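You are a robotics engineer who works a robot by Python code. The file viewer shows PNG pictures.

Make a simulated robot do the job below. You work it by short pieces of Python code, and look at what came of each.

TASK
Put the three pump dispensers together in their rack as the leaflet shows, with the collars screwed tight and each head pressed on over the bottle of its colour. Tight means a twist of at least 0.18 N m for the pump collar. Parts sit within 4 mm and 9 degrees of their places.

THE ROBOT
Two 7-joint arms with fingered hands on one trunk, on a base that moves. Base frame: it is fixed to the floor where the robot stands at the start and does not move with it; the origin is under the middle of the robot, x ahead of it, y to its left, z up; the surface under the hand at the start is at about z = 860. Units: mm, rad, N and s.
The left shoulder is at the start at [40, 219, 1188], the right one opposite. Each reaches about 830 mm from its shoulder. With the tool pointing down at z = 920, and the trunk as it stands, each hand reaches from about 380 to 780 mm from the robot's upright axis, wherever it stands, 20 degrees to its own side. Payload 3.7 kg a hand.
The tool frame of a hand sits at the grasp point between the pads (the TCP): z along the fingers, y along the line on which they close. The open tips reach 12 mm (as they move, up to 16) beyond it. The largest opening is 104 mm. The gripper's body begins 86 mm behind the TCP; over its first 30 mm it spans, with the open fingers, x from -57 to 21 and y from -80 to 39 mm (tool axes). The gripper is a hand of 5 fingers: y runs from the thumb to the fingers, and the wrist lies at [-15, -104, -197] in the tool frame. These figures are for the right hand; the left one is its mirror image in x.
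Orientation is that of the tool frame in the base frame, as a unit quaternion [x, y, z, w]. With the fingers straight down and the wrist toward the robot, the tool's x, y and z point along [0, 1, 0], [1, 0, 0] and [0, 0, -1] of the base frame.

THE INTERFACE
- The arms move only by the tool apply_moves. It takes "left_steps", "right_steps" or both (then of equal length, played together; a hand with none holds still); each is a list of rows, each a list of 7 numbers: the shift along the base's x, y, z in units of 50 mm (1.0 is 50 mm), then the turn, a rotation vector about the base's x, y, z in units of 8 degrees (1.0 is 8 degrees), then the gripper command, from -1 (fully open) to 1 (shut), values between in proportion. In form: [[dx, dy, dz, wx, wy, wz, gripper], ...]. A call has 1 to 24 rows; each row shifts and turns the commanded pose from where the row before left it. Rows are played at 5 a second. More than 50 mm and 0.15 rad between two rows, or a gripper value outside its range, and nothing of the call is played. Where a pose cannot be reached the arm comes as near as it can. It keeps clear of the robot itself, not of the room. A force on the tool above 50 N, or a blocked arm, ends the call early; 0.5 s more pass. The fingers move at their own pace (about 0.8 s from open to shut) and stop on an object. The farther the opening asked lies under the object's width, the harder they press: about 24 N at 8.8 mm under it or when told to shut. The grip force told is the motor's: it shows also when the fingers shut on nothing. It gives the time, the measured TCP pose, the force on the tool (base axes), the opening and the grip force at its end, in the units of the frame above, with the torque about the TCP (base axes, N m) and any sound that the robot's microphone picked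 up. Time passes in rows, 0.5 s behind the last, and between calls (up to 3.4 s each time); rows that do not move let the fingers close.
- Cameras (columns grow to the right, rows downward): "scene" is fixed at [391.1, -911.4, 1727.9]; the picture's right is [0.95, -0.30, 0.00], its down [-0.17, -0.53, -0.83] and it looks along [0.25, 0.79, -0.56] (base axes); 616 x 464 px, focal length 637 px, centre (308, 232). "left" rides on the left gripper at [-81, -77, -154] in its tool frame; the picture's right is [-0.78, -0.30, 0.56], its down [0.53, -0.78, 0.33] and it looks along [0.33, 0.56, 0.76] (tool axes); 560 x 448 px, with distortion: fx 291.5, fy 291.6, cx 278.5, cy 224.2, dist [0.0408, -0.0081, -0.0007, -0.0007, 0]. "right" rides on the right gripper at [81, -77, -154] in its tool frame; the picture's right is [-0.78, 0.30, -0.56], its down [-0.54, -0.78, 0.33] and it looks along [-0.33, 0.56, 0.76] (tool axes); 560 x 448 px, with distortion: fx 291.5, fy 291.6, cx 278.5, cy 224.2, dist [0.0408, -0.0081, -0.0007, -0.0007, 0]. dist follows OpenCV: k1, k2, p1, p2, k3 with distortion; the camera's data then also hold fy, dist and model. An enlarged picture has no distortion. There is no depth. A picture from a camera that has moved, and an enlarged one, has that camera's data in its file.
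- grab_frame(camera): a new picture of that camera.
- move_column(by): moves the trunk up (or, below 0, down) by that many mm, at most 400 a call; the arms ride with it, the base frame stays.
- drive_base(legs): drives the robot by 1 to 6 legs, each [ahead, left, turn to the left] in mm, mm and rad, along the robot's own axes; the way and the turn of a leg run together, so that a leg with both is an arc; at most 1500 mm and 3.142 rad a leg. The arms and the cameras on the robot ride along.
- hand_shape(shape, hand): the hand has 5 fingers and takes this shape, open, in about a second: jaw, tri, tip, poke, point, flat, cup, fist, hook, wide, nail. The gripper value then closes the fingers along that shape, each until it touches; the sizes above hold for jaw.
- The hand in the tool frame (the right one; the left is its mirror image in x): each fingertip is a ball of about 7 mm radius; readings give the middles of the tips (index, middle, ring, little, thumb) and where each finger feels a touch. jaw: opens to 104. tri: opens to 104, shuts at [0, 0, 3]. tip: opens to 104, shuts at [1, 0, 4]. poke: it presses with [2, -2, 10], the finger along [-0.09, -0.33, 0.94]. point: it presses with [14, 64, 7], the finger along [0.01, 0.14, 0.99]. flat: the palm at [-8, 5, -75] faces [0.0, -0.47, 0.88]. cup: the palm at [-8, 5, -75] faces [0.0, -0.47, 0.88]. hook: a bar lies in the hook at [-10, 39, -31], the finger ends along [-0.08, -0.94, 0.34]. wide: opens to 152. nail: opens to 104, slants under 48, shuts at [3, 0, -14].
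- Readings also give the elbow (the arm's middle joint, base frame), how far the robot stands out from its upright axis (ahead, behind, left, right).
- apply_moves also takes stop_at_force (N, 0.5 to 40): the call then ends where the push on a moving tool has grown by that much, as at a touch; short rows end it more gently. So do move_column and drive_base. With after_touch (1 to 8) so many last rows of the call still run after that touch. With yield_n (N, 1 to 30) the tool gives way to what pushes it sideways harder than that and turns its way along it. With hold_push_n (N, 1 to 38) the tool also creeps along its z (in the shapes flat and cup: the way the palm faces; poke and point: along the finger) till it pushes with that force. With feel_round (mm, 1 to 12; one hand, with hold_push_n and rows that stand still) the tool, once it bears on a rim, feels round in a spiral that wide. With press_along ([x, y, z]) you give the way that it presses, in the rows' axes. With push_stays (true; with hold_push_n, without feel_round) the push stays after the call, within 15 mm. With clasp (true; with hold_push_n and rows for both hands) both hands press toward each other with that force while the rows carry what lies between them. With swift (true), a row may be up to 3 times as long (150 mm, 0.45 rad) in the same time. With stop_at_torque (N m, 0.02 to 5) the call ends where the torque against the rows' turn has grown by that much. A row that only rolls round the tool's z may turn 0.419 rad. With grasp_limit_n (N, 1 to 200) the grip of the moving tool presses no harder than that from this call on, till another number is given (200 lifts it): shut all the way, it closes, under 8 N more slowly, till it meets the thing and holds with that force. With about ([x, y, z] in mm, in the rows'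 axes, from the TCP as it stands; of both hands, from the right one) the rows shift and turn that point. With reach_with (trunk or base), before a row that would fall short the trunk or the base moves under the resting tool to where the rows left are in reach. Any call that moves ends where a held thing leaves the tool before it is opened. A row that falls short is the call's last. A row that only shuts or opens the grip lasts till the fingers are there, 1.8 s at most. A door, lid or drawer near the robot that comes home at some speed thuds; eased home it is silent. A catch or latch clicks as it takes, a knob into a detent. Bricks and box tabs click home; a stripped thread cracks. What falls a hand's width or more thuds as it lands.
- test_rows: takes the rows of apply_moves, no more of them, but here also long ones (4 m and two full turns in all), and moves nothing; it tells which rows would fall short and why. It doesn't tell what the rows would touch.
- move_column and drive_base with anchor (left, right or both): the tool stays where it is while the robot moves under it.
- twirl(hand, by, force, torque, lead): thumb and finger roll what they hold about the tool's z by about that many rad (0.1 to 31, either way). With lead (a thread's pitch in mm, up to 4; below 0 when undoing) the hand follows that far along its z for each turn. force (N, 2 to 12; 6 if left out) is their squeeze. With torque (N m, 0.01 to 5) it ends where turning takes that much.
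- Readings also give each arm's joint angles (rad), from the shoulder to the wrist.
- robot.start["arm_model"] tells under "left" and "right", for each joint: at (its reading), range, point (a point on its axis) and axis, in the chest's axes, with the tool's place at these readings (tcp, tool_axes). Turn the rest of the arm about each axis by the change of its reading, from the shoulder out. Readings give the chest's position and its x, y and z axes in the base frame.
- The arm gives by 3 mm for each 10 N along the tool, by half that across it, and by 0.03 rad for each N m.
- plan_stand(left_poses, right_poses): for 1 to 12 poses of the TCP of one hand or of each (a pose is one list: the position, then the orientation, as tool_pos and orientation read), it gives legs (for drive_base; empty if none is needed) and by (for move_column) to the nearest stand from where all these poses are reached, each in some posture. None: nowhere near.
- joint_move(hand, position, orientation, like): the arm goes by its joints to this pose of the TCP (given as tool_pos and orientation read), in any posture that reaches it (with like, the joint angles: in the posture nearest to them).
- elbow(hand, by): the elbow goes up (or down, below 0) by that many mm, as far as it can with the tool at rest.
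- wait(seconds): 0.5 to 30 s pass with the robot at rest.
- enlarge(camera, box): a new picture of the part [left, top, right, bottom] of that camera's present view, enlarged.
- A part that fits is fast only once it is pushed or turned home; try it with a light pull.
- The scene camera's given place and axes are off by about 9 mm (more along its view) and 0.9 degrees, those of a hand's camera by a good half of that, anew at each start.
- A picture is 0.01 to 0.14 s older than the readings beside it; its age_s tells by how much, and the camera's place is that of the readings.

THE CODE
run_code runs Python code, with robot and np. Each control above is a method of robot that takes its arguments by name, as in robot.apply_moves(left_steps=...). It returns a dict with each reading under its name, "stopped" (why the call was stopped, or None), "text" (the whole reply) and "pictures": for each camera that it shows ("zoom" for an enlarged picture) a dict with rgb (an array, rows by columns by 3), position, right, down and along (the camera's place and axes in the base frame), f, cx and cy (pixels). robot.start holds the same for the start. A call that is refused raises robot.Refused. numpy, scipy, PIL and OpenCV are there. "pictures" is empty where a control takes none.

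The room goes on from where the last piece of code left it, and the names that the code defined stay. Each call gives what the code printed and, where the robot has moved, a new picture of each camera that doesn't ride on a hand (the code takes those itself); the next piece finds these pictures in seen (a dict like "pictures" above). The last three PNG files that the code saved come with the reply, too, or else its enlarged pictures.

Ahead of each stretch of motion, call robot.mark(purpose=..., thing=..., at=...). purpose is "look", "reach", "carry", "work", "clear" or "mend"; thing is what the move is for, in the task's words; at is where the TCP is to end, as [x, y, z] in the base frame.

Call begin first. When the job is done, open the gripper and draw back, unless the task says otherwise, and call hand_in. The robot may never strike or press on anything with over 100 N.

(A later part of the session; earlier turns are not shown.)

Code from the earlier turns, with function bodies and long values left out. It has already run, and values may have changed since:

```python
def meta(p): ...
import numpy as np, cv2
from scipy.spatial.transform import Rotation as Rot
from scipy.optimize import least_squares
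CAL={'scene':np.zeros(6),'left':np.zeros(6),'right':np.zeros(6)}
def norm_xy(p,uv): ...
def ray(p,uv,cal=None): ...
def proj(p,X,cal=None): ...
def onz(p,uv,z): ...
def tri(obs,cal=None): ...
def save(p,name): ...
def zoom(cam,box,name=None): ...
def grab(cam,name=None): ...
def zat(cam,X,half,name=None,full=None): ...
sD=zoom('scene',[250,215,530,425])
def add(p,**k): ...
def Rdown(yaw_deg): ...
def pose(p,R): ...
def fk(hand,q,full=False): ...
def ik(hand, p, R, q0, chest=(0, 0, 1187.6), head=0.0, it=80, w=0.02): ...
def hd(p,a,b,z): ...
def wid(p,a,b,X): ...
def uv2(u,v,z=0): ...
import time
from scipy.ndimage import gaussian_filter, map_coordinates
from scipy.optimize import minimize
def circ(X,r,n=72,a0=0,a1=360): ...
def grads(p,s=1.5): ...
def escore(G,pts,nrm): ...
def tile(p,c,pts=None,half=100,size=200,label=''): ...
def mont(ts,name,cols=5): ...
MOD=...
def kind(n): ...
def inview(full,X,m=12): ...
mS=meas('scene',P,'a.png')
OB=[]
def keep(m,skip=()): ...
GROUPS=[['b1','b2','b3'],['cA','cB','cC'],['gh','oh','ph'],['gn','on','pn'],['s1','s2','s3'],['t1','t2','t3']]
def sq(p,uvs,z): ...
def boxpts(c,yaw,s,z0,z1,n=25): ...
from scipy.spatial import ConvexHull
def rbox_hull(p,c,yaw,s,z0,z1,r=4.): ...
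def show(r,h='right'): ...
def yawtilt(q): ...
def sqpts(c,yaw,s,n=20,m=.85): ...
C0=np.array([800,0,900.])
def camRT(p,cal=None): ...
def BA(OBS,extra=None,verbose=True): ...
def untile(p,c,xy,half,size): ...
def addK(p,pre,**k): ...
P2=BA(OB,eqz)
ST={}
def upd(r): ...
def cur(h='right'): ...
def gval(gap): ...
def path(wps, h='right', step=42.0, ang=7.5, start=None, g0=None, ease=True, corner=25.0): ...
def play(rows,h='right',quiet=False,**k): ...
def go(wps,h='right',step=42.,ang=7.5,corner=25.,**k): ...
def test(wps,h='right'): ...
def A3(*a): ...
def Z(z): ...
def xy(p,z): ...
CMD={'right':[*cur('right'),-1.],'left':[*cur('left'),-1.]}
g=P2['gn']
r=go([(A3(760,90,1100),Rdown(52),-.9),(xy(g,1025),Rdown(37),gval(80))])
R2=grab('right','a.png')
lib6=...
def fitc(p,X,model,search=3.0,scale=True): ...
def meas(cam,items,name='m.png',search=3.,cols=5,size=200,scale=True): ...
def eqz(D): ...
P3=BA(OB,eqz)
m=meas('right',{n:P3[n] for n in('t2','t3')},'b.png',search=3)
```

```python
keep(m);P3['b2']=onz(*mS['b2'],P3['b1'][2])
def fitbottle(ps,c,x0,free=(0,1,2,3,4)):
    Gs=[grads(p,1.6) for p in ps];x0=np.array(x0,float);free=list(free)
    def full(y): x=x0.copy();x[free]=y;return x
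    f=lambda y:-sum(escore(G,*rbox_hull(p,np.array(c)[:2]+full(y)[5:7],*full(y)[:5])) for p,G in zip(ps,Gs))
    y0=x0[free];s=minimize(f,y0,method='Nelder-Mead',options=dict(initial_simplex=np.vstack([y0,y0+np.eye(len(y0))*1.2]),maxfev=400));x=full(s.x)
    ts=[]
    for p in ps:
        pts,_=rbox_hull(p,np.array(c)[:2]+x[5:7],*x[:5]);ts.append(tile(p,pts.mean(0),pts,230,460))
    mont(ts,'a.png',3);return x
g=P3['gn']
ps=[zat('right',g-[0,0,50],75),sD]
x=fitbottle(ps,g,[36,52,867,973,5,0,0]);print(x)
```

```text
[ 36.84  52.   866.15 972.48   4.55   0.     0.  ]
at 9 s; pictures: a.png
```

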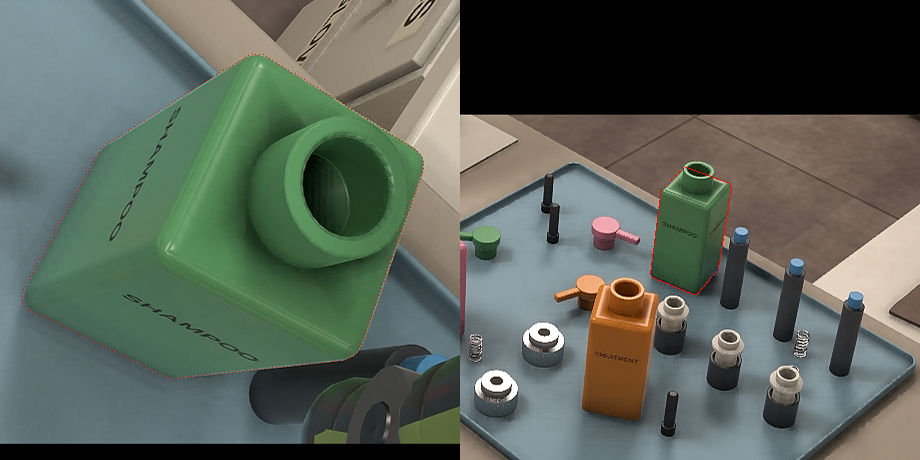

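```python
def rebase(h='right'): CMD[h]=[*cur(h),CMD[h][2]]
def grip(v,n=1,h='right',**k): return play([[0,0,0,0,0,0,v]]*n,h,**k)
rebase()
r=go([(xy(g,1000),Rdown(36.8),gval(78)),(xy(g,957),Rdown(36.8),gval(72))],step=22,corner=10)
R3=grab('right','a.png')
```

```text
t 10.1 stop None pos [979.5, 26.4, 955.2] yaw 36.4 tilt 0.26 F [0.3, 0.1, 0.5] M [-0.01, 0.01, -0.03] gap 70.3 0.0
at 10 s; pictures: scene, a.png
```

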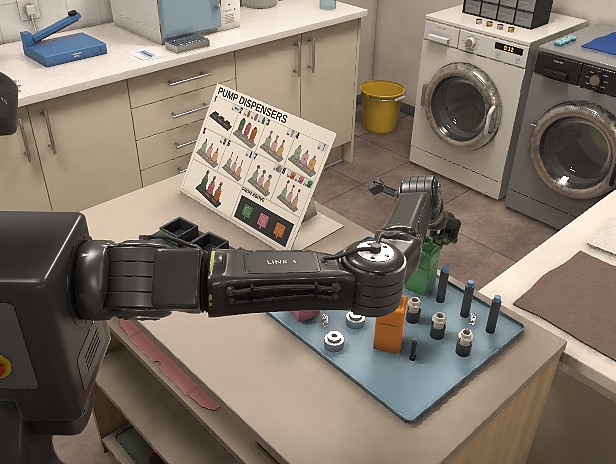

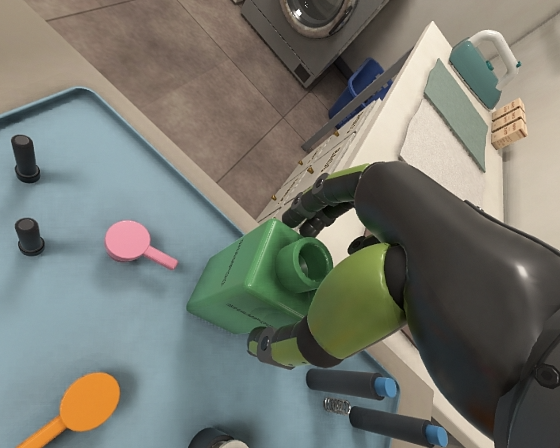

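```python
m=meas('right',{n:P3[n] for n in('oh','ph','s1','s2','t2','t3','gn')},'b.png',search=3)
r=grip(1,1,grasp_limit_n=14);print(r['text'][r['text'].find('right_tool_pos'):r['text'].find('trunk travel')])
R3=grab('right','a.png')
```

```text
t 11.8 stop None pos [979.6, 26.4, 954.8] yaw 36.4 tilt 0.26 F [0.9, 0.2, 0.3] M [0.01, 0.03, -0.01] gap 46.5 13.9
right_tool_pos: [979.6, 26.4, 954.8]
right_orientation: [0.451, 0.893, 0.002, 0.001]
right_contact_force: [0.9, 0.2, 0.3]
right_mean force: [0.01, -0.09, 0.33]
right_moment: [0.01, 0.03, -0.01]
right_finger_gap: 46.5
right_gripper_force: 13.9
right_shape: tri
right_fingertips: [[7.7, 28.8, 3.9], [-8.7, 29.5, 4.6], [-25.1, -7.7, -60.1], [-35.9, -7.2, -65.4], [0.4, -31.8, 2.6]]
right_touch: [[8.4, 24.4, 3.7], [-8.7, 25.4, 4.5], -, -, [0.1, -25.9, 3.1]]
right_joint angles: [0.792, 1.504, -0.846, 1.206, -1.827, 0.887, -2.758]
right_elbow: [709.4, -270.9, 1172.7]
right joints allow a turn about the tool's z of: [1.745, 0.0]
at 12 s; pictures: scene, b.png, a.png
```

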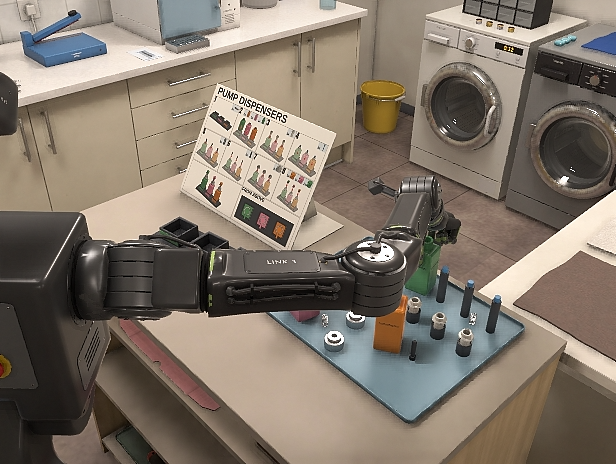

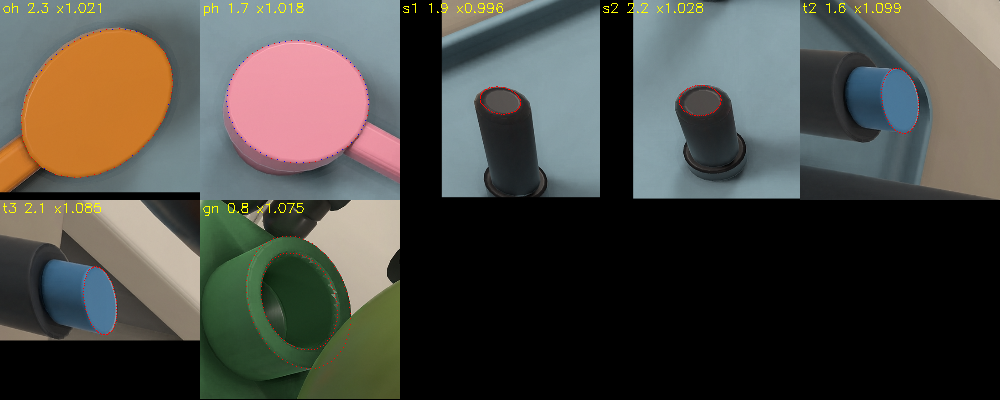

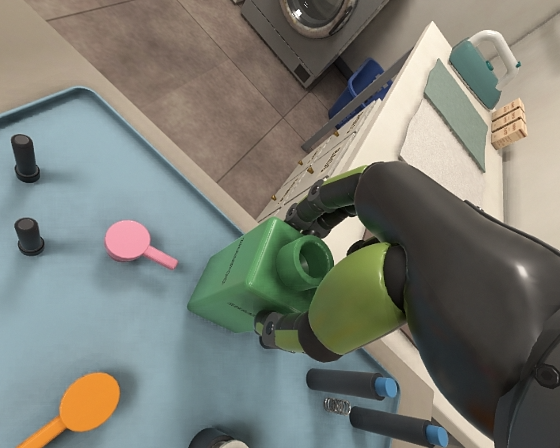

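```python
lib7=r'''
from scipy.sparse import lil_matrix
VC={}
TCPC=np.array([0.0,34.4,186.7])
def rod(v): return cv2.Rodrigues(np.array(v,float))[0]
def vid(p): return (p['cam'],)+tuple(np.round(p['position'],1))
def camRT(p,cal=None):
    cal=cal or CAL;c=cal[p['cam']]
    if '_A' not in p:
        A=np.array([p['right'],p['down'],p['along']]).T;u,s,vt=np.linalg.svd(A);p['_A']=u@vt
    if '_v' not in p:p['_v']=vid(p)
    A=p['_A'];A2=A@rod(c[3:]);t=np.array(p['position'])+A@c[:3]
    d=cal.get(p['_v'])
    if d is not None:
        T=np.array(p['position'])+A@TCPC;R_=rod(d[3:]);A2=R_@A2;t=R_@(t-T)+T+d[:3]
    if p['cam']=='scene' or p.get('ep')==0:
        R_=rod(cal['T0'][3:]);A2=R_@A2;t=R_@(t-C0)+C0+cal['T0'][:3]
    return A2,t
SV=np.array([.8,.8,.8,.003,.003,.003])
def BA(OBS,extra=None,verbose=True,nfev=25):
    names=sorted({n for n,_,_ in OBS if len({(p['cam'],tuple(np.round(np.array(p['position'])/20))) for m,p,_ in OBS if m==n})>1})
    X0=np.array([tri([(p,uv) for m,p,uv in OBS if m==n]) for n in names])
    use=[(names.index(n),p,uv,(1. if p['cam']=='scene' else 1.5) if not n.startswith('K') else 2.5) for n,p,uv in OBS if n in names]
    views=sorted({vid(p) for _,p,_,_ in use if p['cam']!='scene'})
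    cams=['scene','left','right','T0']+views;nc=len(cams)
    sig={'scene':[5,5,8,.012,.012,.012],'left':[3,3,4,.006,.006,.006],'right':[3,3,4,.006,.006,.006],'T0':[8,8,.5,.001,.001,.01]}
    S=np.concatenate([sig.get(c,SV) for c in cams])
    by={}
    for i,p,uv,s in use: by.setdefault((vid(p),p.get('ep')),[p,[],[],[]]);b=by[(vid(p),p.get('ep'))];b[1].append(i);b[2].append(norm_xy(p,uv));b[3].append(p['f']/s)
    by=[(b[0],np.array(b[1]),np.array(b[2]),np.array(b[3])[:,None]) for b in by.values()]
    def f(x):
        cal={c:x[6*i:6*i+6] for i,c in enumerate(cams)};X=x[6*nc:].reshape(-1,3)
        r=[x[:6*nc]/S]
        for p,ii,n,w in by:
            A,t=camRT(p,cal);Y=(X[ii]-t)@A;e=((Y[:,:2]/Y[:,2:]-n)*w).ravel();r.append(e/(1+(e/2.5)**2)**.25)
        if extra: r.append(np.array(extra(dict(zip(names,X)))))
        return np.concatenate(r)
    x0=np.r_[np.concatenate([CAL.get(c,np.zeros(6)) for c in cams]),X0.ravel()]
    s=least_squares(f,x0,method='lm',x_scale=np.r_[np.tile([1,1,1,.002,.002,.002],nc),np.ones(X0.size)],max_nfev=nfev*len(x0))
    for i,c in enumerate(cams): CAL[c]=s.x[6*i:6*i+6]
    P=dict(zip(names,s.x[6*nc:].reshape(-1,3)))
    if verbose:
        for c in cams: print(c if isinstance(c,str) else c[0]+str(np.array(c[1:])),CAL[c][:3],np.degrees(CAL[c][3:]))
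        for n in names: print(n,P[n],' '.join(p['cam'][0]+'%.1f'%np.linalg.norm(proj(p,P[n])-uv) for m,p,uv in OBS if m==n))
    return P
def locate(obs,M,verbose=True):
    # obs {name:(p,uv)} of one hand view, M map -> that view's correction
    obs={n:o for n,o in obs.items() if n in M};v=vid(next(iter(obs.values()))[0])
    def f(d):
        cal=dict(CAL);cal[v]=d;r=[d/SV]
        for n,(p,uv) in obs.items():
            A,t=camRT(p,cal);ppm=p['f']/((M[n]-t)@A[:,2]);r.append((proj(p,M[n],cal)-uv)/ppm/0.25)
        return np.concatenate(r)
    s=least_squares(f,np.zeros(6),x_scale=SV);CAL[v]=s.x
    if verbose:print('view corr',s.x[:3],np.degrees(s.x[3:]),'res',dict(zip(obs,np.round(np.linalg.norm(s.fun[6:].reshape(-1,2),axis=1)*.25,2).tolist())))
    return s.x
def truepose(p,h='right'):
    T,R_=cur(h);d=CAL.get(vid(p),np.zeros(6));return T+d[:3],Rot.from_rotvec(d[3:])*R_
'''
open('lib7.py','w').write(lib7);exec(lib7)
keep(m,['gn'])
t0=time.time();P4=BA(OB,eqz);print(time.time()-t0)
print(meta(R3)['position'],m['oh'][0]['position'])
```

```text
scene [ 4.19  2.07 -8.21] [ 0.18  1.2  -0.3 ]
left [ 2.1   1.14 -1.47] [-0.32  0.27  0.09]
right [-1.23 -0.26 -3.23] [-0.12 -0.19 -0.11]
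T0 [-0.72  2.75  0.05] [0.01 0.01 0.03]
left[ 404.9  130.4 1328.2] [-0.14 -0.09 -0.06] [-0.    0.09  0.  ]
right[ 416.2  224.9 1281.8] [0.29 0.01 0.19] [-0.03 -0.13  0.05]
right[ 452.1  -98.8 1283.4] [0.06 0.24 0.19] [ 0.09 -0.   -0.04]
right[ 863.7   44.8 1183.6] [-0.85 -0.09 -0.15] [-0.05  0.06 -0.02]
right[ 867.2   44.5 1108.9] [ 0.57  0.05 -0.16] [0.05 0.02 0.03]
KGBR [556.11 350.15 905.  ] r0.6 l1.3
KGFR [503.47 315.53 905.  ] r0.8 l2.2
KOBR [666.09 183.62 905.  ] r0.7 l1.1
KOFL [578.39 201.2  905.02] r1.3 l1.4 s2.1
KOFR [613.22 149.   904.98] r0.7 l1.9 s1.9
KPBR [610.9  267.17 905.  ] r0.5 l1.3
KPFL [523.88 285.23 905.  ] r1.0 l2.5
KPFR [558.53 232.23 905.  ] r0.4 l1.1
b1 [915.9  -62.41 917.87] s0.1 r0.2 l0.3
b3 [ 966.09 -176.02  917.87] s0.0 r0.2
cA [674.06  83.99 892.8 ] r0.2 l0.5 s0.5
cB [800.4  -38.48 892.8 ] s0.2 r0.6 l0.2
cC [737.32 -85.21 892.81] s0.4 r0.8 l0.2
gh [801.79 116.84 891.18] s0.3 r0.4 l0.3
gn [977.3   28.11 990.48] s0.3 r0.2
oh [869.49  14.23 891.16] s0.4 r0.7 l0.8 r0.6 r0.1
on [ 839.17 -111.36  990.47] s0.1 r0.1
ph [921.7   96.01 891.18] s0.6 r0.2 l0.1 r0.6 r0.1
pn [710.81  24.44 990.45] s0.1 r0.5 l0.5
s1 [887.67 166.06 912.28] s0.4 l0.7 r0.4 r0.2 r0.3
s2 [873.63 116.38 912.29] s2.1 l1.0 r0.7 r0.6
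s3 [ 865.5  -163.29  912.29] s0.1 r0.2
t1 [998.29 -26.05 954.16] s0.2 r0.6
t2 [1023.4   -82.8   954.15] s0.3 r0.4 r0.3 r0.2
t3 [1048.58 -139.67  954.21] s0.3 r0.4 r0.1 r0.3
1.7543129920959473
[ 866.9   44.7 1108.2] [ 867.2   44.5 1108.9]
at 12 s; pictures: none, as the robot has not moved
```

```python
rebase();p0=cur()[0]
robot.mark(purpose='carry',thing='green bottle',at=[514,360,964])
r=go([(xy(p0,1050),Rdown(36.5),1),(A3(720,130,1085),Rdown(35),1),(A3(514,358,1050),Rdown(33),1),(A3(514,358,1012),Rdown(33),1)],corner=45)
print(r['right_fingertips'],r['right_touch'],r['right_joint angles'])
R4=grab('right','a.png');zat('scene',A3(513,360,940),45,'b.png');zat('right',A3(513,360,915),60,'c.png')
```

```text
t 16.7 stop None pos [514.3, 358.0, 1013.6] yaw 33.0 tilt 0.26 F [0.7, 0.2, -0.6] M [-0.04, 0.01, 0.01] gap 45.8 14.2
[[9.4, 28.6, 4.5], [-8.7, 29.5, 4.6], [-24.6, -4.3, -64.5], [-37.0, -4.9, -70.7], [0.4, -31.8, 2.6]] [[7.4, 24.7, 4.5], [-8.9, 25.8, 3.6], None, None, [-0.5, -26.9, 2.4]] [1.487, 0.408, -1.37, 1.408, -2.332, 1.738, -1.592]
at 17 s; pictures: scene, a.png, b.png, c.png
```

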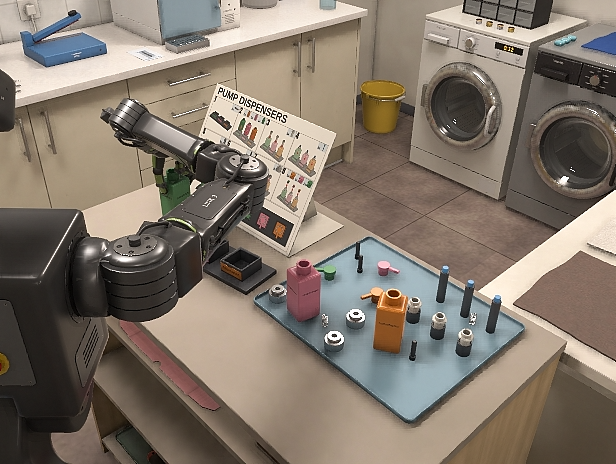

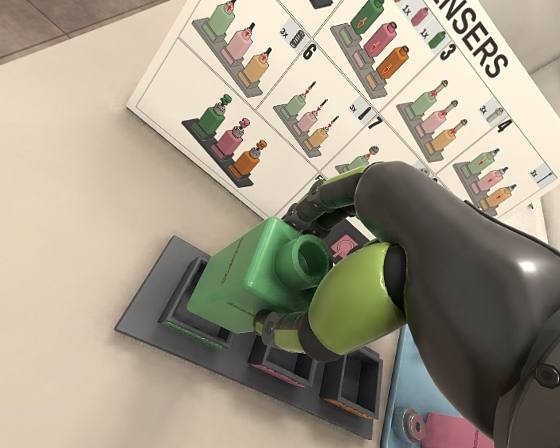

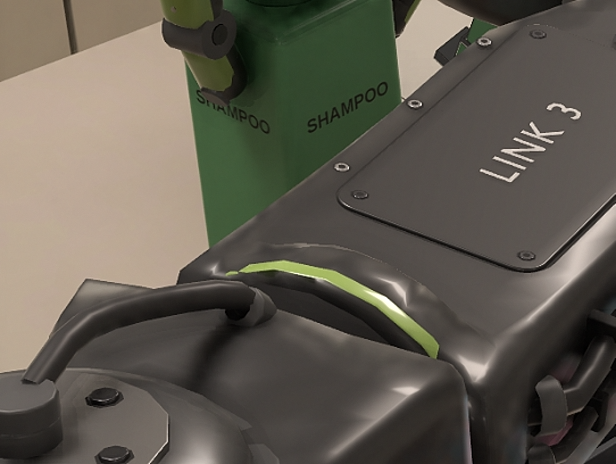

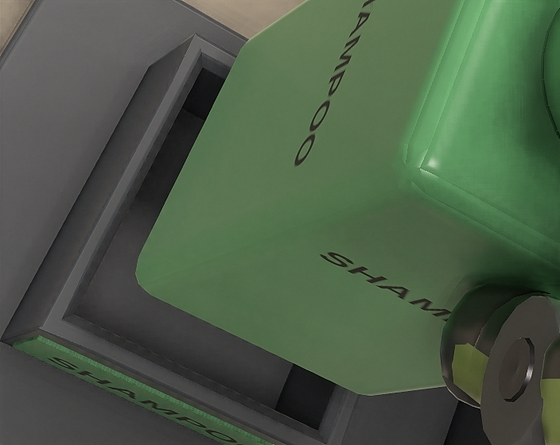

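```python
zG=zat('right',A3(513,360,915),60)
zP=zoom('right',[240,325,395,430],'b.png')
ps=[zat('right',A3(514,358,975),80)]
x=fitbottle(ps,A3(512,360),[33,52,924.8,1031.3,4.55,0,0],free=(0,5,6));print(x)
print([onz(zG,uv,905) for uv in [(38,329),(195,33),(64,319),(203,66),(327,443)]],P4['KGBR'],P4['KGFR'])
```

```text
[  33.5    52.    924.8  1031.3     4.55    2.09    0.3 ]
[array([468.38, 366.85, 905.  ]), array([521.48, 401.62, 905.  ]), array([473.02, 365.92, 905.  ]), array([519.55, 394.85, 905.  ]), array([504.42, 318.12, 905.  ])] [556.11 350.15 905.  ] [503.47 315.53 905.  ]
at 17 s; pictures: b.png, a.png
```

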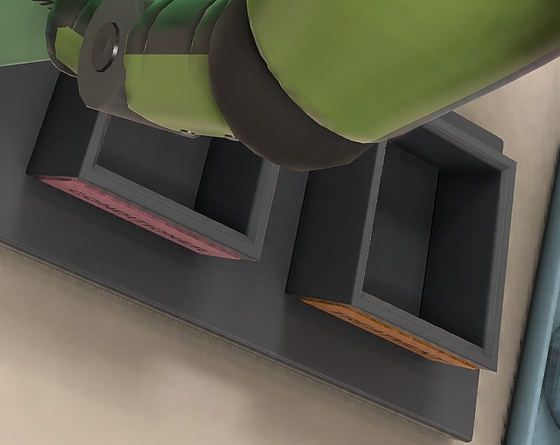

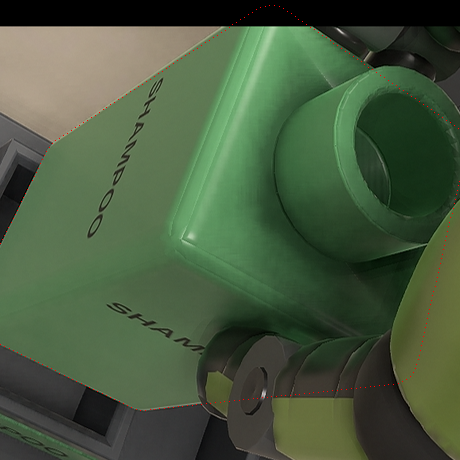

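```python
addK(zG,'G',FL=(38,329),BL=(195,33));addK(zP,'P',FL=(78,178),FR=(259,260));addK(zP,'O',FL=(352,305),FR=(496,371),BR=(516,162))
P4=BA(OB,eqz,False);print(CAL['right'],CAL[vid(zG)])
for n in P4:
    if n[0]=='K':print(n,P4[n],' '.join(p['cam'][0]+'%.1f'%np.linalg.norm(proj(p,P4[n])-uv) for m_,p,uv in OB if m_==n))
def rackfit(D):
    cs={'FL':(-1,1),'FR':(-1,-1),'BL':(1,1),'BR':(1,-1)};k={'O':-1,'P':0,'G':1}
    def f(x):
        Rz=Rot.from_euler('z',x[2],degrees=True)
        return np.concatenate([Rz.apply([cs[n[2:]][0]*x[3]/2,cs[n[2:]][1]*x[3]/2+k[n[1]]*x[4],0])[:2]+x[:2]-D[n][:2] for n in D if n[0]=='K'])
    s=least_squares(f,[567,276,33,63,100]);x=s.x;print('rack',x,np.abs(s.fun).max())
    return {n:np.r_[x[:2],D['KOFR'][2]]+Rot.from_euler('z',x[2],degrees=True).apply([0,k[n]*x[4],0]) for n in k},x[2]
PK,RY=rackfit(P4);print(PK)
SPH=np.array([[np.cos(a)*np.cos(e),np.sin(a)*np.cos(e),np.sin(e)] for a in np.linspace(0,6.28,24) for e in np.linspace(-1.57,1.57,9)])
def hullpts(p,X,n=300):
    uv=proj(p,X);h=uv[ConvexHull(uv).vertices];h=np.vstack([h,h[:1]]);d=np.r_[0,np.cumsum(np.linalg.norm(np.diff(h,axis=0),axis=1))];t=np.linspace(0,d[-1],n,endpoint=False)
    pts=np.c_[np.interp(t,d,h[:,0]),np.interp(t,d,h[:,1])];tg=np.roll(pts,-1,0)-np.roll(pts,1,0);tg/=np.linalg.norm(tg,axis=1)[:,None]
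    return pts,np.c_[tg[:,1],-tg[:,0]]
def ringpts(p,X):
    c=proj(p,X);tg=np.roll(c,-1,0)-np.roll(c,1,0);tg/=np.linalg.norm(tg,axis=1)[:,None];return c,np.c_[tg[:,1],-tg[:,0]]
def bottle_model(p,x):
    # x: foot centre xyz, yaw, tilt x, tilt y (deg)
    Rm=Rot.from_rotvec(np.radians([x[4],x[5],0]))*Rot.from_euler('z',x[3],degrees=True);r=4.55
    cs=np.array([[sx*(26-r),sy*(26-r),z] for sx in(-1,1) for sy in(-1,1) for z in(r,106.3-r)])
    a,b=hullpts(p,Rm.apply((cs[:,None]+SPH[None]*r).reshape(-1,3))+x[:3])
    c,d=ringpts(p,Rm.apply(circ([0,0,124.2],14.0,50))+x[:3]);e,f=ringpts(p,Rm.apply(circ([0,0,124.2],10.2,40))+x[:3])
    return np.vstack([a,c,e]),np.vstack([b,d,f])
def fitmodel(ps,model,x0,free,name='a.png',steps=(3.,1.5),prior=None):
    x=np.array(x0,float);free=list(free)
    for sg in steps:
        Gs=[grads(p,sg) for p in ps]
        def full(y): z=x.copy();z[free]=y;return z
        f=lambda y:-sum(escore(G,*model(p,full(y))) for p,G in zip(ps,Gs))
        y0=x[free];s=minimize(f,y0,method='Nelder-Mead',options=dict(initial_simplex=np.vstack([y0,y0+np.eye(len(y0))*sg*.3]),maxfev=120*len(free),xatol=.03));x=full(s.x)
    ims=[]
    for p in ps:
        im=p['rgb'].copy()
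        for q in model(p,x)[0]: cv2.circle(im,(int(round(q[0])),int(round(q[1]))),1,(255,0,0),-1)
        ims.append(cv2.copyMakeBorder(im,0,464-im.shape[0],0,0,0))
    if name:save(np.hstack(ims),name)
    return x
pb=zoom('right',[175,205,350,345])
x=fitmodel([pb],bottle_model,[514,360,924.8,33.5,0,0],(0,1,3,4,5));print(x, truepose(pb)[0])
```

```text
[-2.11 -0.49 -3.92 -0.   -0.   -0.  ] [ 0.19  0.26 -0.28  0.    0.    0.  ]
KGBL [519.88 402.59 905.56] r2.1 r1.6
KGBR [554.37 349.78 905.56] r0.5 l1.2
KGFL [467.47 368.06 905.56] r1.4 r1.1
KGFR [501.87 315.09 905.56] r0.8 l2.2
KOBR [664.56 183.62 905.56] r0.9 l1.0 r0.4
KOFL [577.02 201.04 905.57] r1.4 l1.5 s1.8 r0.5
KOFR [611.9  148.9  905.55] r0.9 l2.0 s2.1 r0.5
KPBR [609.28 267.   905.56] r0.5 l1.2
KPFL [522.15 284.76 905.56] r1.3 l2.7 r1.2
KPFR [557.11 232.   905.56] r0.6 l1.0 r0.4
rack [565.84 275.69  33.44  62.98  99.74] 0.33933652487093013
{'O': array([620.8 , 192.46, 905.55]), 'P': array([565.84, 275.69, 905.55]), 'G': array([510.88, 358.92, 905.55])}
[513.21 361.26 924.8   33.34  -0.62  -0.2 ] [ 514.49  358.26 1013.32]
at 17 s; pictures: a.png
```

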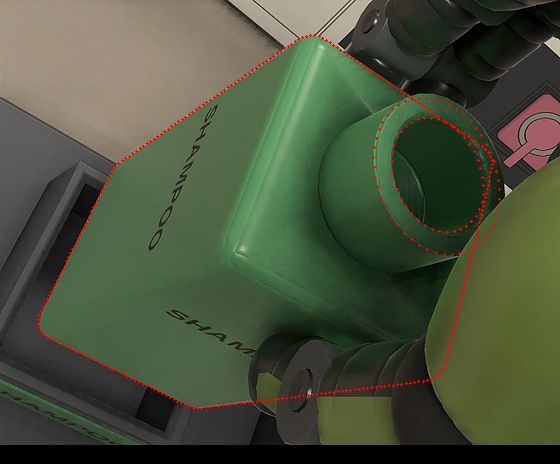

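```python
def target_for(p,foot,dR,goal):
    # the TCP pose (in readings) that brings the point foot (seen in view p) to goal, turned by dR
    Tt,_=truepose(p);T,R_=cur();return T+(np.array(goal)+dR.apply(Tt-foot)-Tt),dR*R_
def bottle_dR(x,yaw): return Rot.from_euler('z',yaw,degrees=True)*(Rot.from_rotvec(np.radians([x[4],x[5],0]))*Rot.from_euler('z',x[3],degrees=True)).inv()
rebase()
T,Rt=target_for(pb,x[:3],bottle_dR(x,RY),xy(PK['G'],912));print(T)
rows=path([(T,Rt,1),(T-Z(40),Rt,1)],step=6,corner=2,ease=False)
r=play(rows,stop_at_force=5);print(r['text'][:200])
R5=grab('right','a.png')
```

```text
[ 512.29  354.71 1000.76]
t 18.7 stop stopped in row 6 (right hand): the force on the tool changed by as much as was asked; the commanded pose now lies on the row's line, as far along as the tool got pos [510.3, 355.8, 988.3] yaw 33.0 tilt 0.73 F [0.8, 0.8, -0.3] M [0.04, -0.1, -0.01] gap 46.0 14.0
time: 18.7
left_tool_pos: [132.8, 350.2, 1174.0]
left_orientation: [0.163, 0.987, -0.002, 0.0]
left_contact_force: [-0.4, 0.6, 0.6]
left_moment: [0.0, 0.03, 0.0]
left_finger_gap: 103.6
left_gripper_fo
at 19 s; pictures: scene, a.png
```

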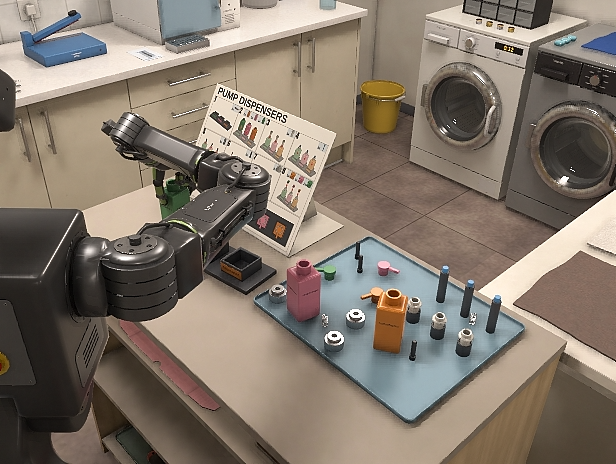

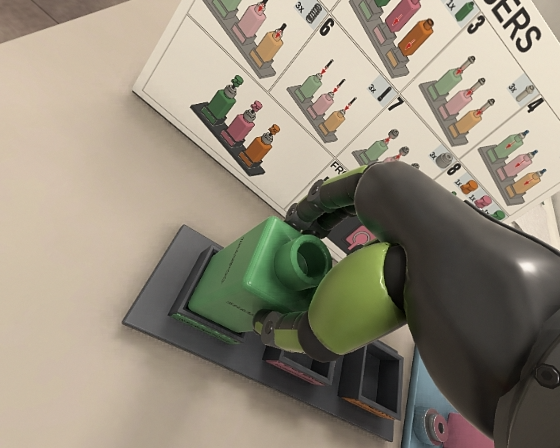

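```python
pb=zoom('right',[160,205,350,355])
x=fitmodel([pb],bottle_model,[510,359,899.5,33.4,0,0],(0,1,3,4,5));print(x)
zG2=zoom('right',[160,235,260,350],'b.png')
print(robot.wait(seconds=0.5)['right_contact_force'] if False else '')
```

```text
[509.04 358.68 899.5   33.16  -0.77   0.04]
at 19 s; pictures: a.png, b.png
```

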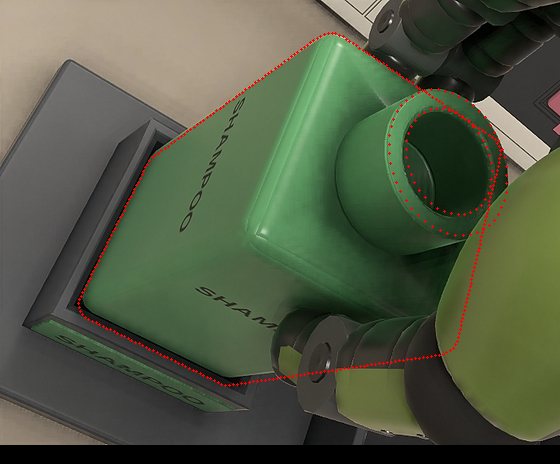

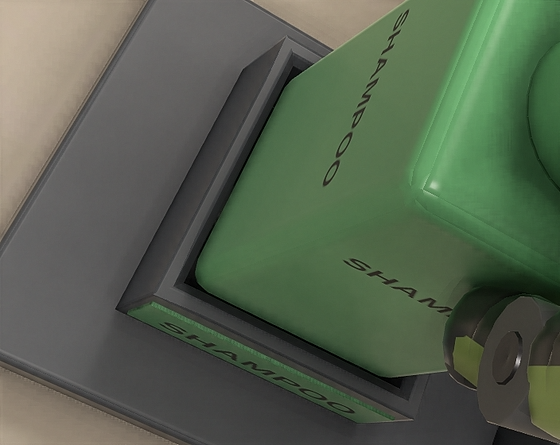

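```python
r=upd(robot.wait(seconds=1.0));show(r);print(r['right_mean force'],r['right_touch'],r['right_fingertips'])
print(r['text'][-600:])
M=dict(P4)
locate({'KGFL':(zG2,np.array([154,293.])),'KGBL':(zG2,np.array([288,37.])),'KGFR':(zG2,np.array([412,422.]))},M)
def green_edges(p,sg):
    im=p['rgb'].astype(float);c=(im[...,1]-(im[...,0]+im[...,2])/2)/(im.sum(2)/3+25)*30
    return [(gaussian_filter(c,sg,order=(0,1)),gaussian_filter(c,sg,order=(1,0)))]
_g=grads;grads=green_edges
pb['_v']=vid(pb)
x=fitmodel([pb],bottle_model,[511,359,899.5,33.4,0,0],(0,1,3,4,5));print(x)
x2=fitmodel([pb],bottle_model,x,(0,1,2,3,4,5),name='b.png');print(x2)
grads=_g
```

```text
t 19.7 stop None pos [510.3, 355.9, 988.3] yaw 33.0 tilt 0.81 F [1.5, 0.1, 0.0] M [0.05, -0.08, -0.03] gap 46.0 13.9
[1.1, 0.63, -0.77] [[8.1, 24.6, 4.0], [-8.7, 25.0, 3.6], None, None, [0.8, -26.9, 3.0]] [[7.9, 29.1, 3.8], [-8.7, 29.5, 4.6], [-24.6, -4.3, -64.5], [-37.0, -4.9, -70.7], [1.7, -31.9, 2.9]]
t_gripper_force: 13.9
right_shape: tri
right_fingertips: [[7.9, 29.1, 3.8], [-8.7, 29.5, 4.6], [-24.6, -4.3, -64.5], [-37.0, -4.9, -70.7], [1.7, -31.9, 2.9]]
right_touch: [[8.1, 24.6, 4.0], [-8.7, 25.0, 3.6], -, -, [0.8, -26.9, 3.0]]
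right_joint angles: [1.443, 0.421, -1.395, 1.44, -2.36, 1.705, -1.545]
right_elbow: [598.2, 38.9, 1159.1]
trunk travel left (down, up): [-429.0, 42.0]
robot x, y, heading: [177.9, -172.7, 1.241]
stands out: [659.0, 322.0, 519.0, 401.0]
chest position: [180.5, -168.5, 1191.5]
chest axes: [[0.3184, 0.9479, -0.0032], [-0.9479, 0.3184, -0.0005], [0.0006, 0.0032, 1.0]]
view corr [-0.11 -0.45  0.6 ] [-0.1   0.01  0.2 ] res {'KGFL': 0.13, 'KGBL': 0.24, 'KGFR': 0.29}
[510.68 359.42 899.5   33.6    0.05  -0.66]
[510.38 359.46 900.84  33.44   0.13  -1.2 ]
at 20 s; pictures: scene, a.png, b.png
```

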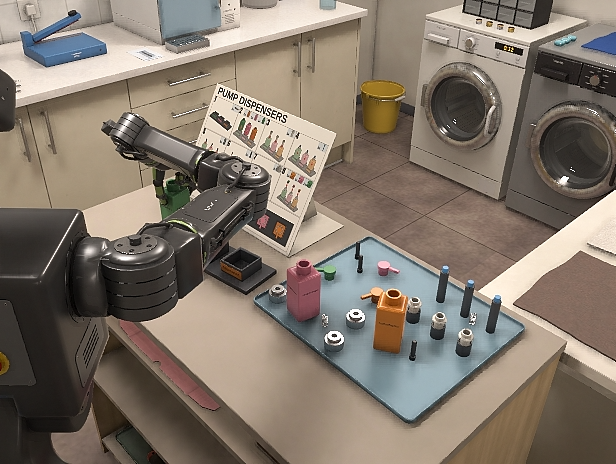

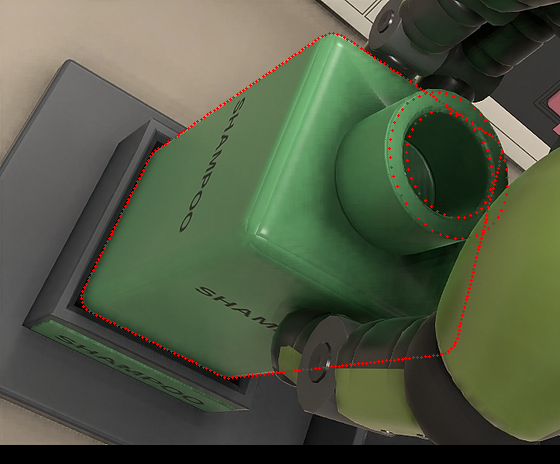

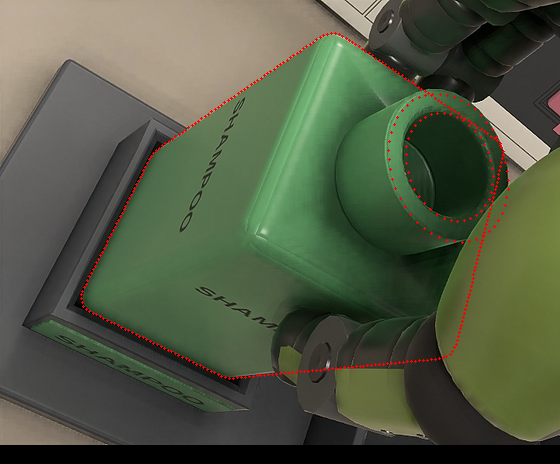

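```python
RF=np.array([np.cos(np.radians(RY)),np.sin(np.radians(RY)),0]);RL=np.array([-RF[1],RF[0],0])
rebase();T,Rt=cur();T1=T+1.7*RF-0.6*RL
rows=path([(T1-Z(3),Rt,1),(T1-Z(32),Rt,1)],step=5,corner=1,ease=False)
r=play(rows,stop_at_force=6)
R5=grab('right','a.png')
```

```text
t 21.9 stop stopped in row 7 (right hand): the force on the tool changed by as much as was asked; the commanded pose now lies on the row's line, as far along as the tool got pos [511.7, 356.0, 962.0] yaw 33.0 tilt 0.73 F [1.8, -1.3, 2.6] M [-0.01, -0.06, -0.06] gap 46.0 14.2
at 22 s; pictures: scene, a.png
```

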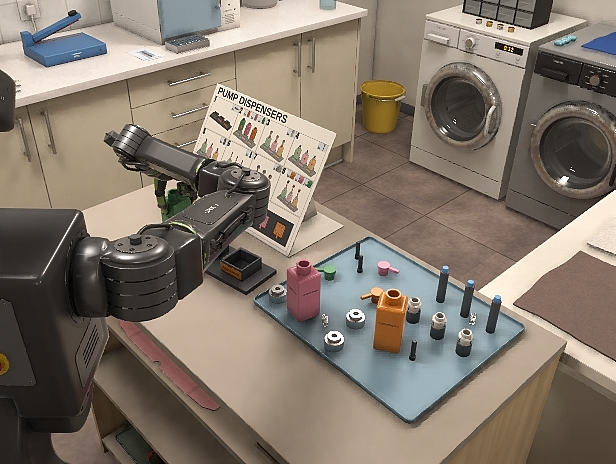

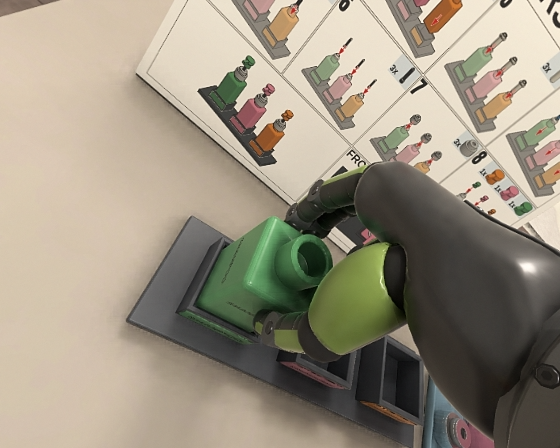

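```python
rebase();T,Rt=cur();pn=P4['pn'];print(pn)
wps=[(xy(T,1035),Rt,gval(76)),(A3(640,150,1060),Rdown(22),gval(76)),(xy(pn,1022),Rdown(12.5),gval(76))]
test(wps+[(xy(pn,957),Rdown(12.5),0),(xy(pn,1050),Rdown(12.5),0),(xy(PK['P'],1010),Rdown(33),0)])
robot.mark(purpose='clear',thing='green bottle',at=list(xy(T,1035)))
r=grip(gval(74))
robot.mark(purpose='reach',thing='pink bottle',at=list(xy(pn,956)))
r=go(wps,corner=30);print(r['right_joint angles'])
R6=grab('right','a.png')
m=meas('right',P4,'b.png',search=3)
```

```text
[709.74  24.68 990.74]
every row is in reach
right fingertips at the last pose, as now bent (base frame): [[586.0, 298.0, 1005.0], [596.0, 284.0, 1005.0], [576.0, 252.0, 1074.0], [582.0, 242.0, 1080.0], [539.0, 259.0, 1006.0]]
t 23.2 stop None pos [511.2, 355.9, 961.5] yaw 33.0 tilt 0.67 F [-0.3, 0.8, 0.1] M [0.0, 0.01, -0.02] gap 75.6 0.1
t 27.0 stop None pos [710.8, 22.6, 1020.4] yaw 12.8 tilt 0.16 F [0.0, 0.2, 0.3] M [-0.02, -0.02, 0.01] gap 75.8 0.0
[1.45, 1.593, -1.358, 2.314, -2.152, 1.726, -1.468]
at 27 s; pictures: scene, a.png, b.png
```

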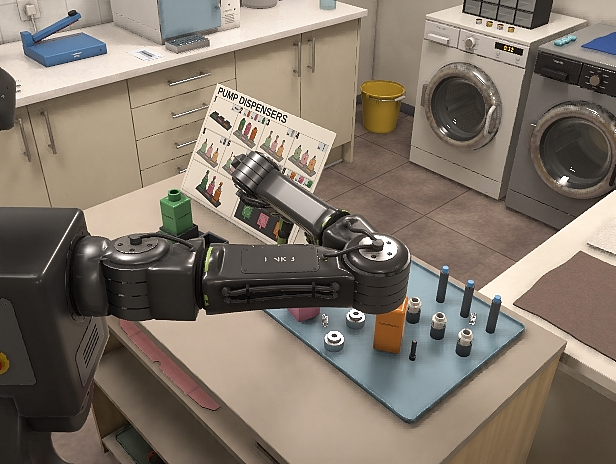

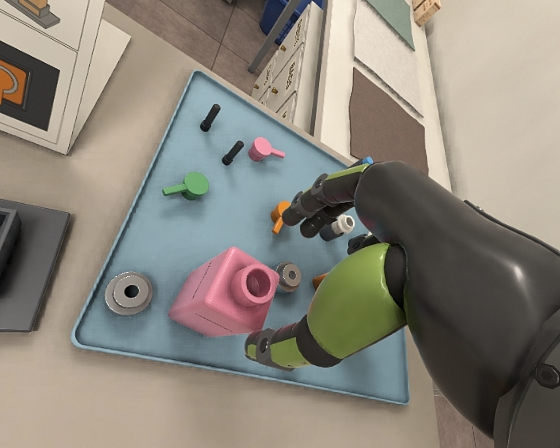

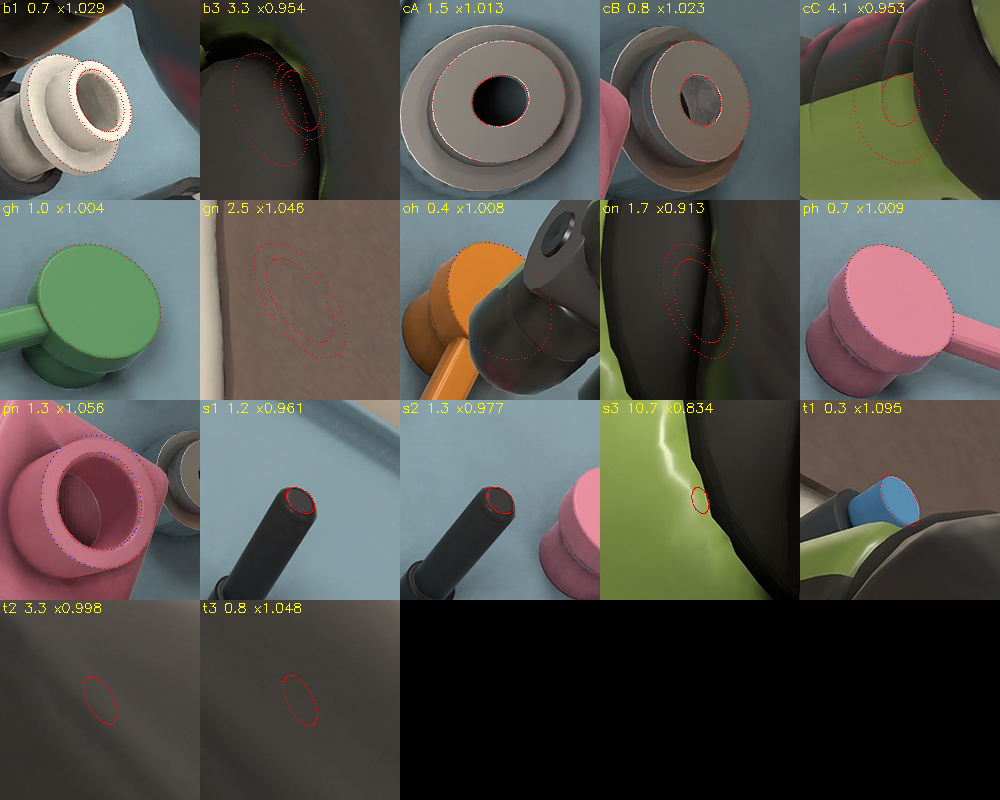

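```python
keep(m,['b3','cC','gn','oh','on','s3','t2','t3'])
P4=BA(OB,eqz,False);print(CAL['right'][:3],np.degrees(CAL['right'][3:]),CAL[vid(R6)],P4['pn'],P4['cA'])
MOD.update({'n':[(14.4,0),(10.5,0)],'b':[(9.4,0),(7.25,0),(13.8,-8.2)],'c':[(13.3,0),(5.6,0)],'h':[(13.9,0)],'t':[(6.2,0)],'s':[(3.35,0)]})
HANDPOLY=np.array([(280,215),(298,188),(330,172),(375,158),(420,168),(470,198),(560,232),(560,448),(492,448),(438,402),(403,327),(335,365),(290,374),(243,367),(243,333),(300,316),(318,280),(345,247),(308,242)],np.float32)
def hidden(full,X,m=6): return full['cam']=='right' and cv2.pointPolygonTest(HANDPOLY,tuple(float(a) for a in proj(full,X)),True)>-m
def vis(M,full=None):
    full=full or grab('right');return {n:X for n,X in M.items() if n[0]!='K' and inview(full,X) and not hidden(full,X)}
def bottle_model(p,x):
    Rm=Rot.from_rotvec(np.radians([x[4],x[5],0]))*Rot.from_euler('z',x[3],degrees=True);r=4.55
    cs=np.array([[sx*(26-r),sy*(26-r),z] for sx in(-1,1) for sy in(-1,1) for z in(r,106.3-r)])
    a,b=hullpts(p,Rm.apply((cs[:,None]+SPH[None]*r).reshape(-1,3))+x[:3])
    c,d=ringpts(p,Rm.apply(circ([0,0,124.0],14.4,50))+x[:3]);e,f=ringpts(p,Rm.apply(circ([0,0,124.0],10.5,40))+x[:3])
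    return np.vstack([a,c,e]),np.vstack([b,d,f])
pn=P4['pn'];pb=zoom('right',[150,220,300,350])
x=fitmodel([pb],bottle_model,[pn[0],pn[1],pn[2]-124,12.5,0,0],(0,1,3));print(x)
```

```text
[-1.68  0.54 -4.56] [-0.04 -0.25 -0.19] [-0.53  0.12  0.15  0.   -0.    0.  ] [710.01  23.85 991.03] [672.94  83.1  893.63]
[709.91  23.8  867.03  12.2    0.     0.  ]
at 27 s; pictures: a.png
```

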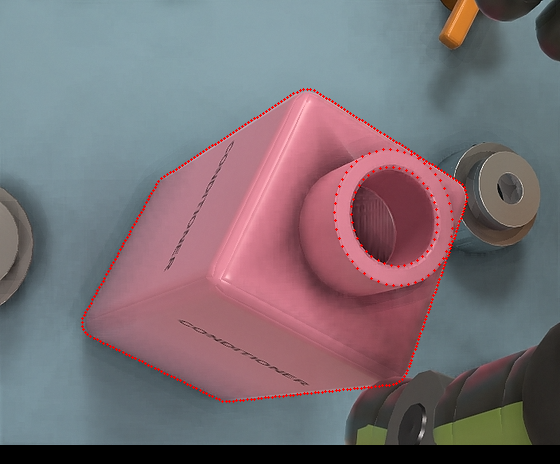

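```python
def rd(p,X):
    # a map point -> the readings' frame at view p
    return np.array(X,float)-(truepose(p)[0]-cur()[0])
def rdR(p,R_): return (truepose(p)[1]*cur()[1].inv()).inv()*R_
PK,RY=rackfit(P4)
rebase();T=rd(pb,xy(x,956));Rt=rdR(pb,Rdown(12.2))
r=go([(T+Z(40),Rt,gval(74)),(T,Rt,gval(68))],step=22,corner=10)
r=grip(1,1,grasp_limit_n=14);print(r['right_touch']);zgrab=cur()[0][2]
assert 42<r['right_finger_gap']<52
robot.mark(purpose='carry',thing='pink bottle',at=list(xy(PK['P'],963)))
rebase();T,Rt=cur()
r=go([(xy(T,1035),Rt,1),(xy(PK['P'],1040),Rdown(RY),1),(xy(PK['P'],1004),Rdown(RY),1)],corner=30)
R7=grab('right','b.png');pb=zoom('right',[155,205,350,360])
x=fitmodel([pb],bottle_model,[*PK['P'][:2],867+cur()[0][2]-zgrab,RY,0,0],(0,1,3,4,5));print(x)
```

```text
rack [565.93 274.57  33.44  62.99  99.72] 0.34056500940488377
t 28.4 stop None pos [710.2, 23.1, 957.9] yaw 12.2 tilt 0.16 F [-0.8, -0.6, 0.1] M [0.01, 0.0, 0.01] gap 69.1 0.1
t 29.7 stop None pos [710.2, 23.1, 958.0] yaw 12.2 tilt 0.16 F [0.3, 0.1, 0.4] M [0.03, 0.02, 0.0] gap 46.9 14.0
[[8.2, 23.8, 4.1], [-9.4, 24.1, 4.0], None, None, [0.2, -27.9, 3.1]]
t 33.0 stop None pos [565.0, 277.1, 1001.7] yaw 33.3 tilt 0.36 F [0.3, -0.6, -0.4] M [-0.02, 0.0, -0.01] gap 45.4 13.8
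[566.02 276.66 910.7   32.79   0.03  -0.1 ]
at 33 s; pictures: scene, b.png, a.png
```

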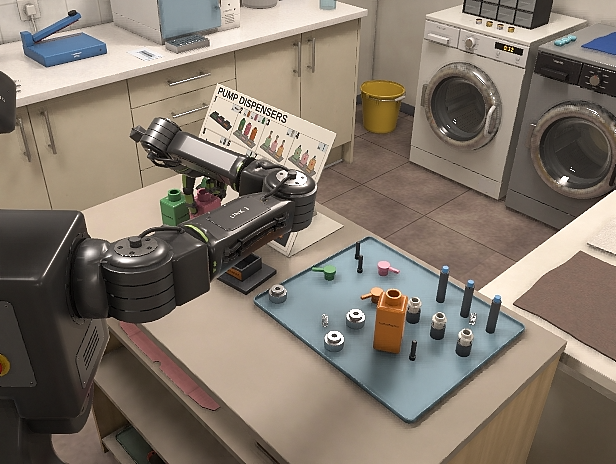

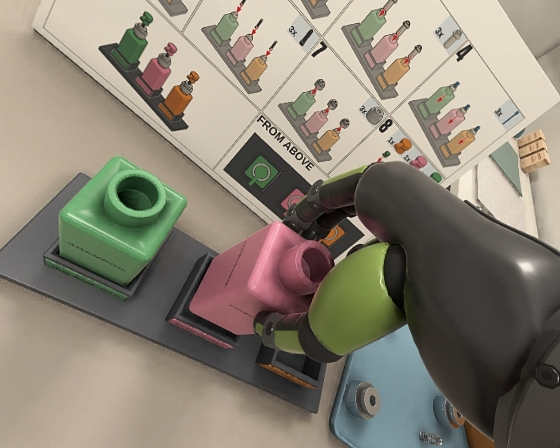

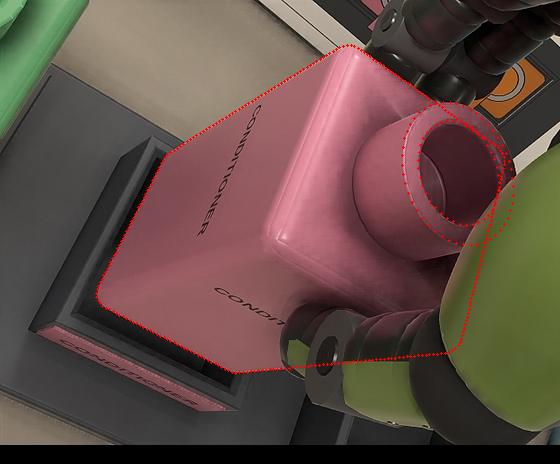

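```python
def pocket_model(p,x):
    o=[];n=[]
    for s,dz,sides in ((63,0,(1,2)),(54.2,-3.5,(1,2))):
        X,D=sqpts(np.array(x[:3])+[0,0,dz],x[3],s,25,.9)
        idx=np.concatenate([np.arange(25)+25*k for k in sides]);X=X[idx];D=D[idx]
        a=proj(p,X);t=proj(p,X+D)-a;t/=np.linalg.norm(t,axis=1)[:,None];o.append(a);n.append(np.c_[t[:,1],-t[:,0]])
    return np.vstack(o),np.vstack(n)
zp=zoom('right',[160,245,260,355])
y=fitmodel([zp],pocket_model,[*PK['P'],RY],(0,1),name='a.png',steps=(2.5,1.5));print(y,PK['P'])
m=meas('right',{'cA':P4['cA'],'NG':xy(PK['G'],998.5)},'b.png');m2=meas('scene',{'NG':xy(PK['G'],998.5)},'c.png')
print(tri([m['NG'],m2['NG']]))
```

```text
[566.13 275.18 906.    33.44] [565.93 274.57 906.  ]
[509.75 358.35 999.45]
at 33 s; pictures: a.png, b.png, c.png
```

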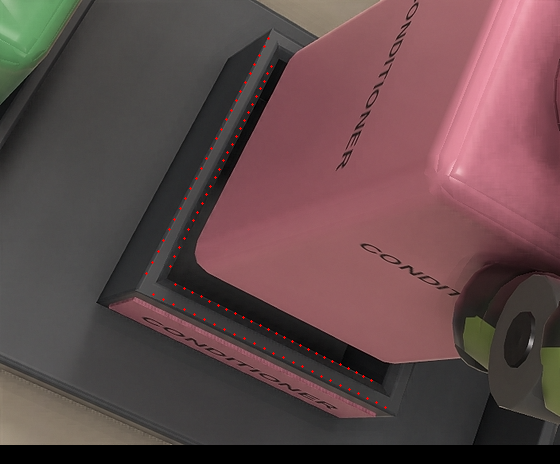

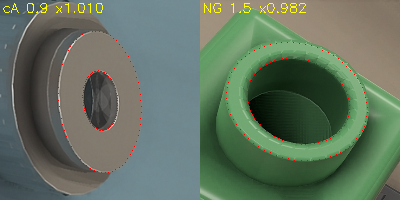

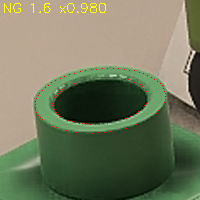

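```python
keep(m);keep(m2)
rebase()
T,Rt=target_for(pb,x[:3],bottle_dR(x,RY),xy(y[:3]+.3*RF,907));print(T)
rows=path([(T,Rt,1),(T-Z(37),Rt,1)],step=5,corner=1,ease=False)
r=play(rows,stop_at_force=7);print('foot',867+cur()[0][2]-zgrab)
R5=grab('right','a.png')
```

```text
[565.51 275.82 998.  ]
t 35.1 stop None pos [566.0, 275.4, 963.7] yaw 33.8 tilt 0.26 F [1.1, -0.5, 3.5] M [-0.01, 0.04, -0.01] gap 45.5 14.6
foot 872.7
at 35 s; pictures: scene, a.png
```

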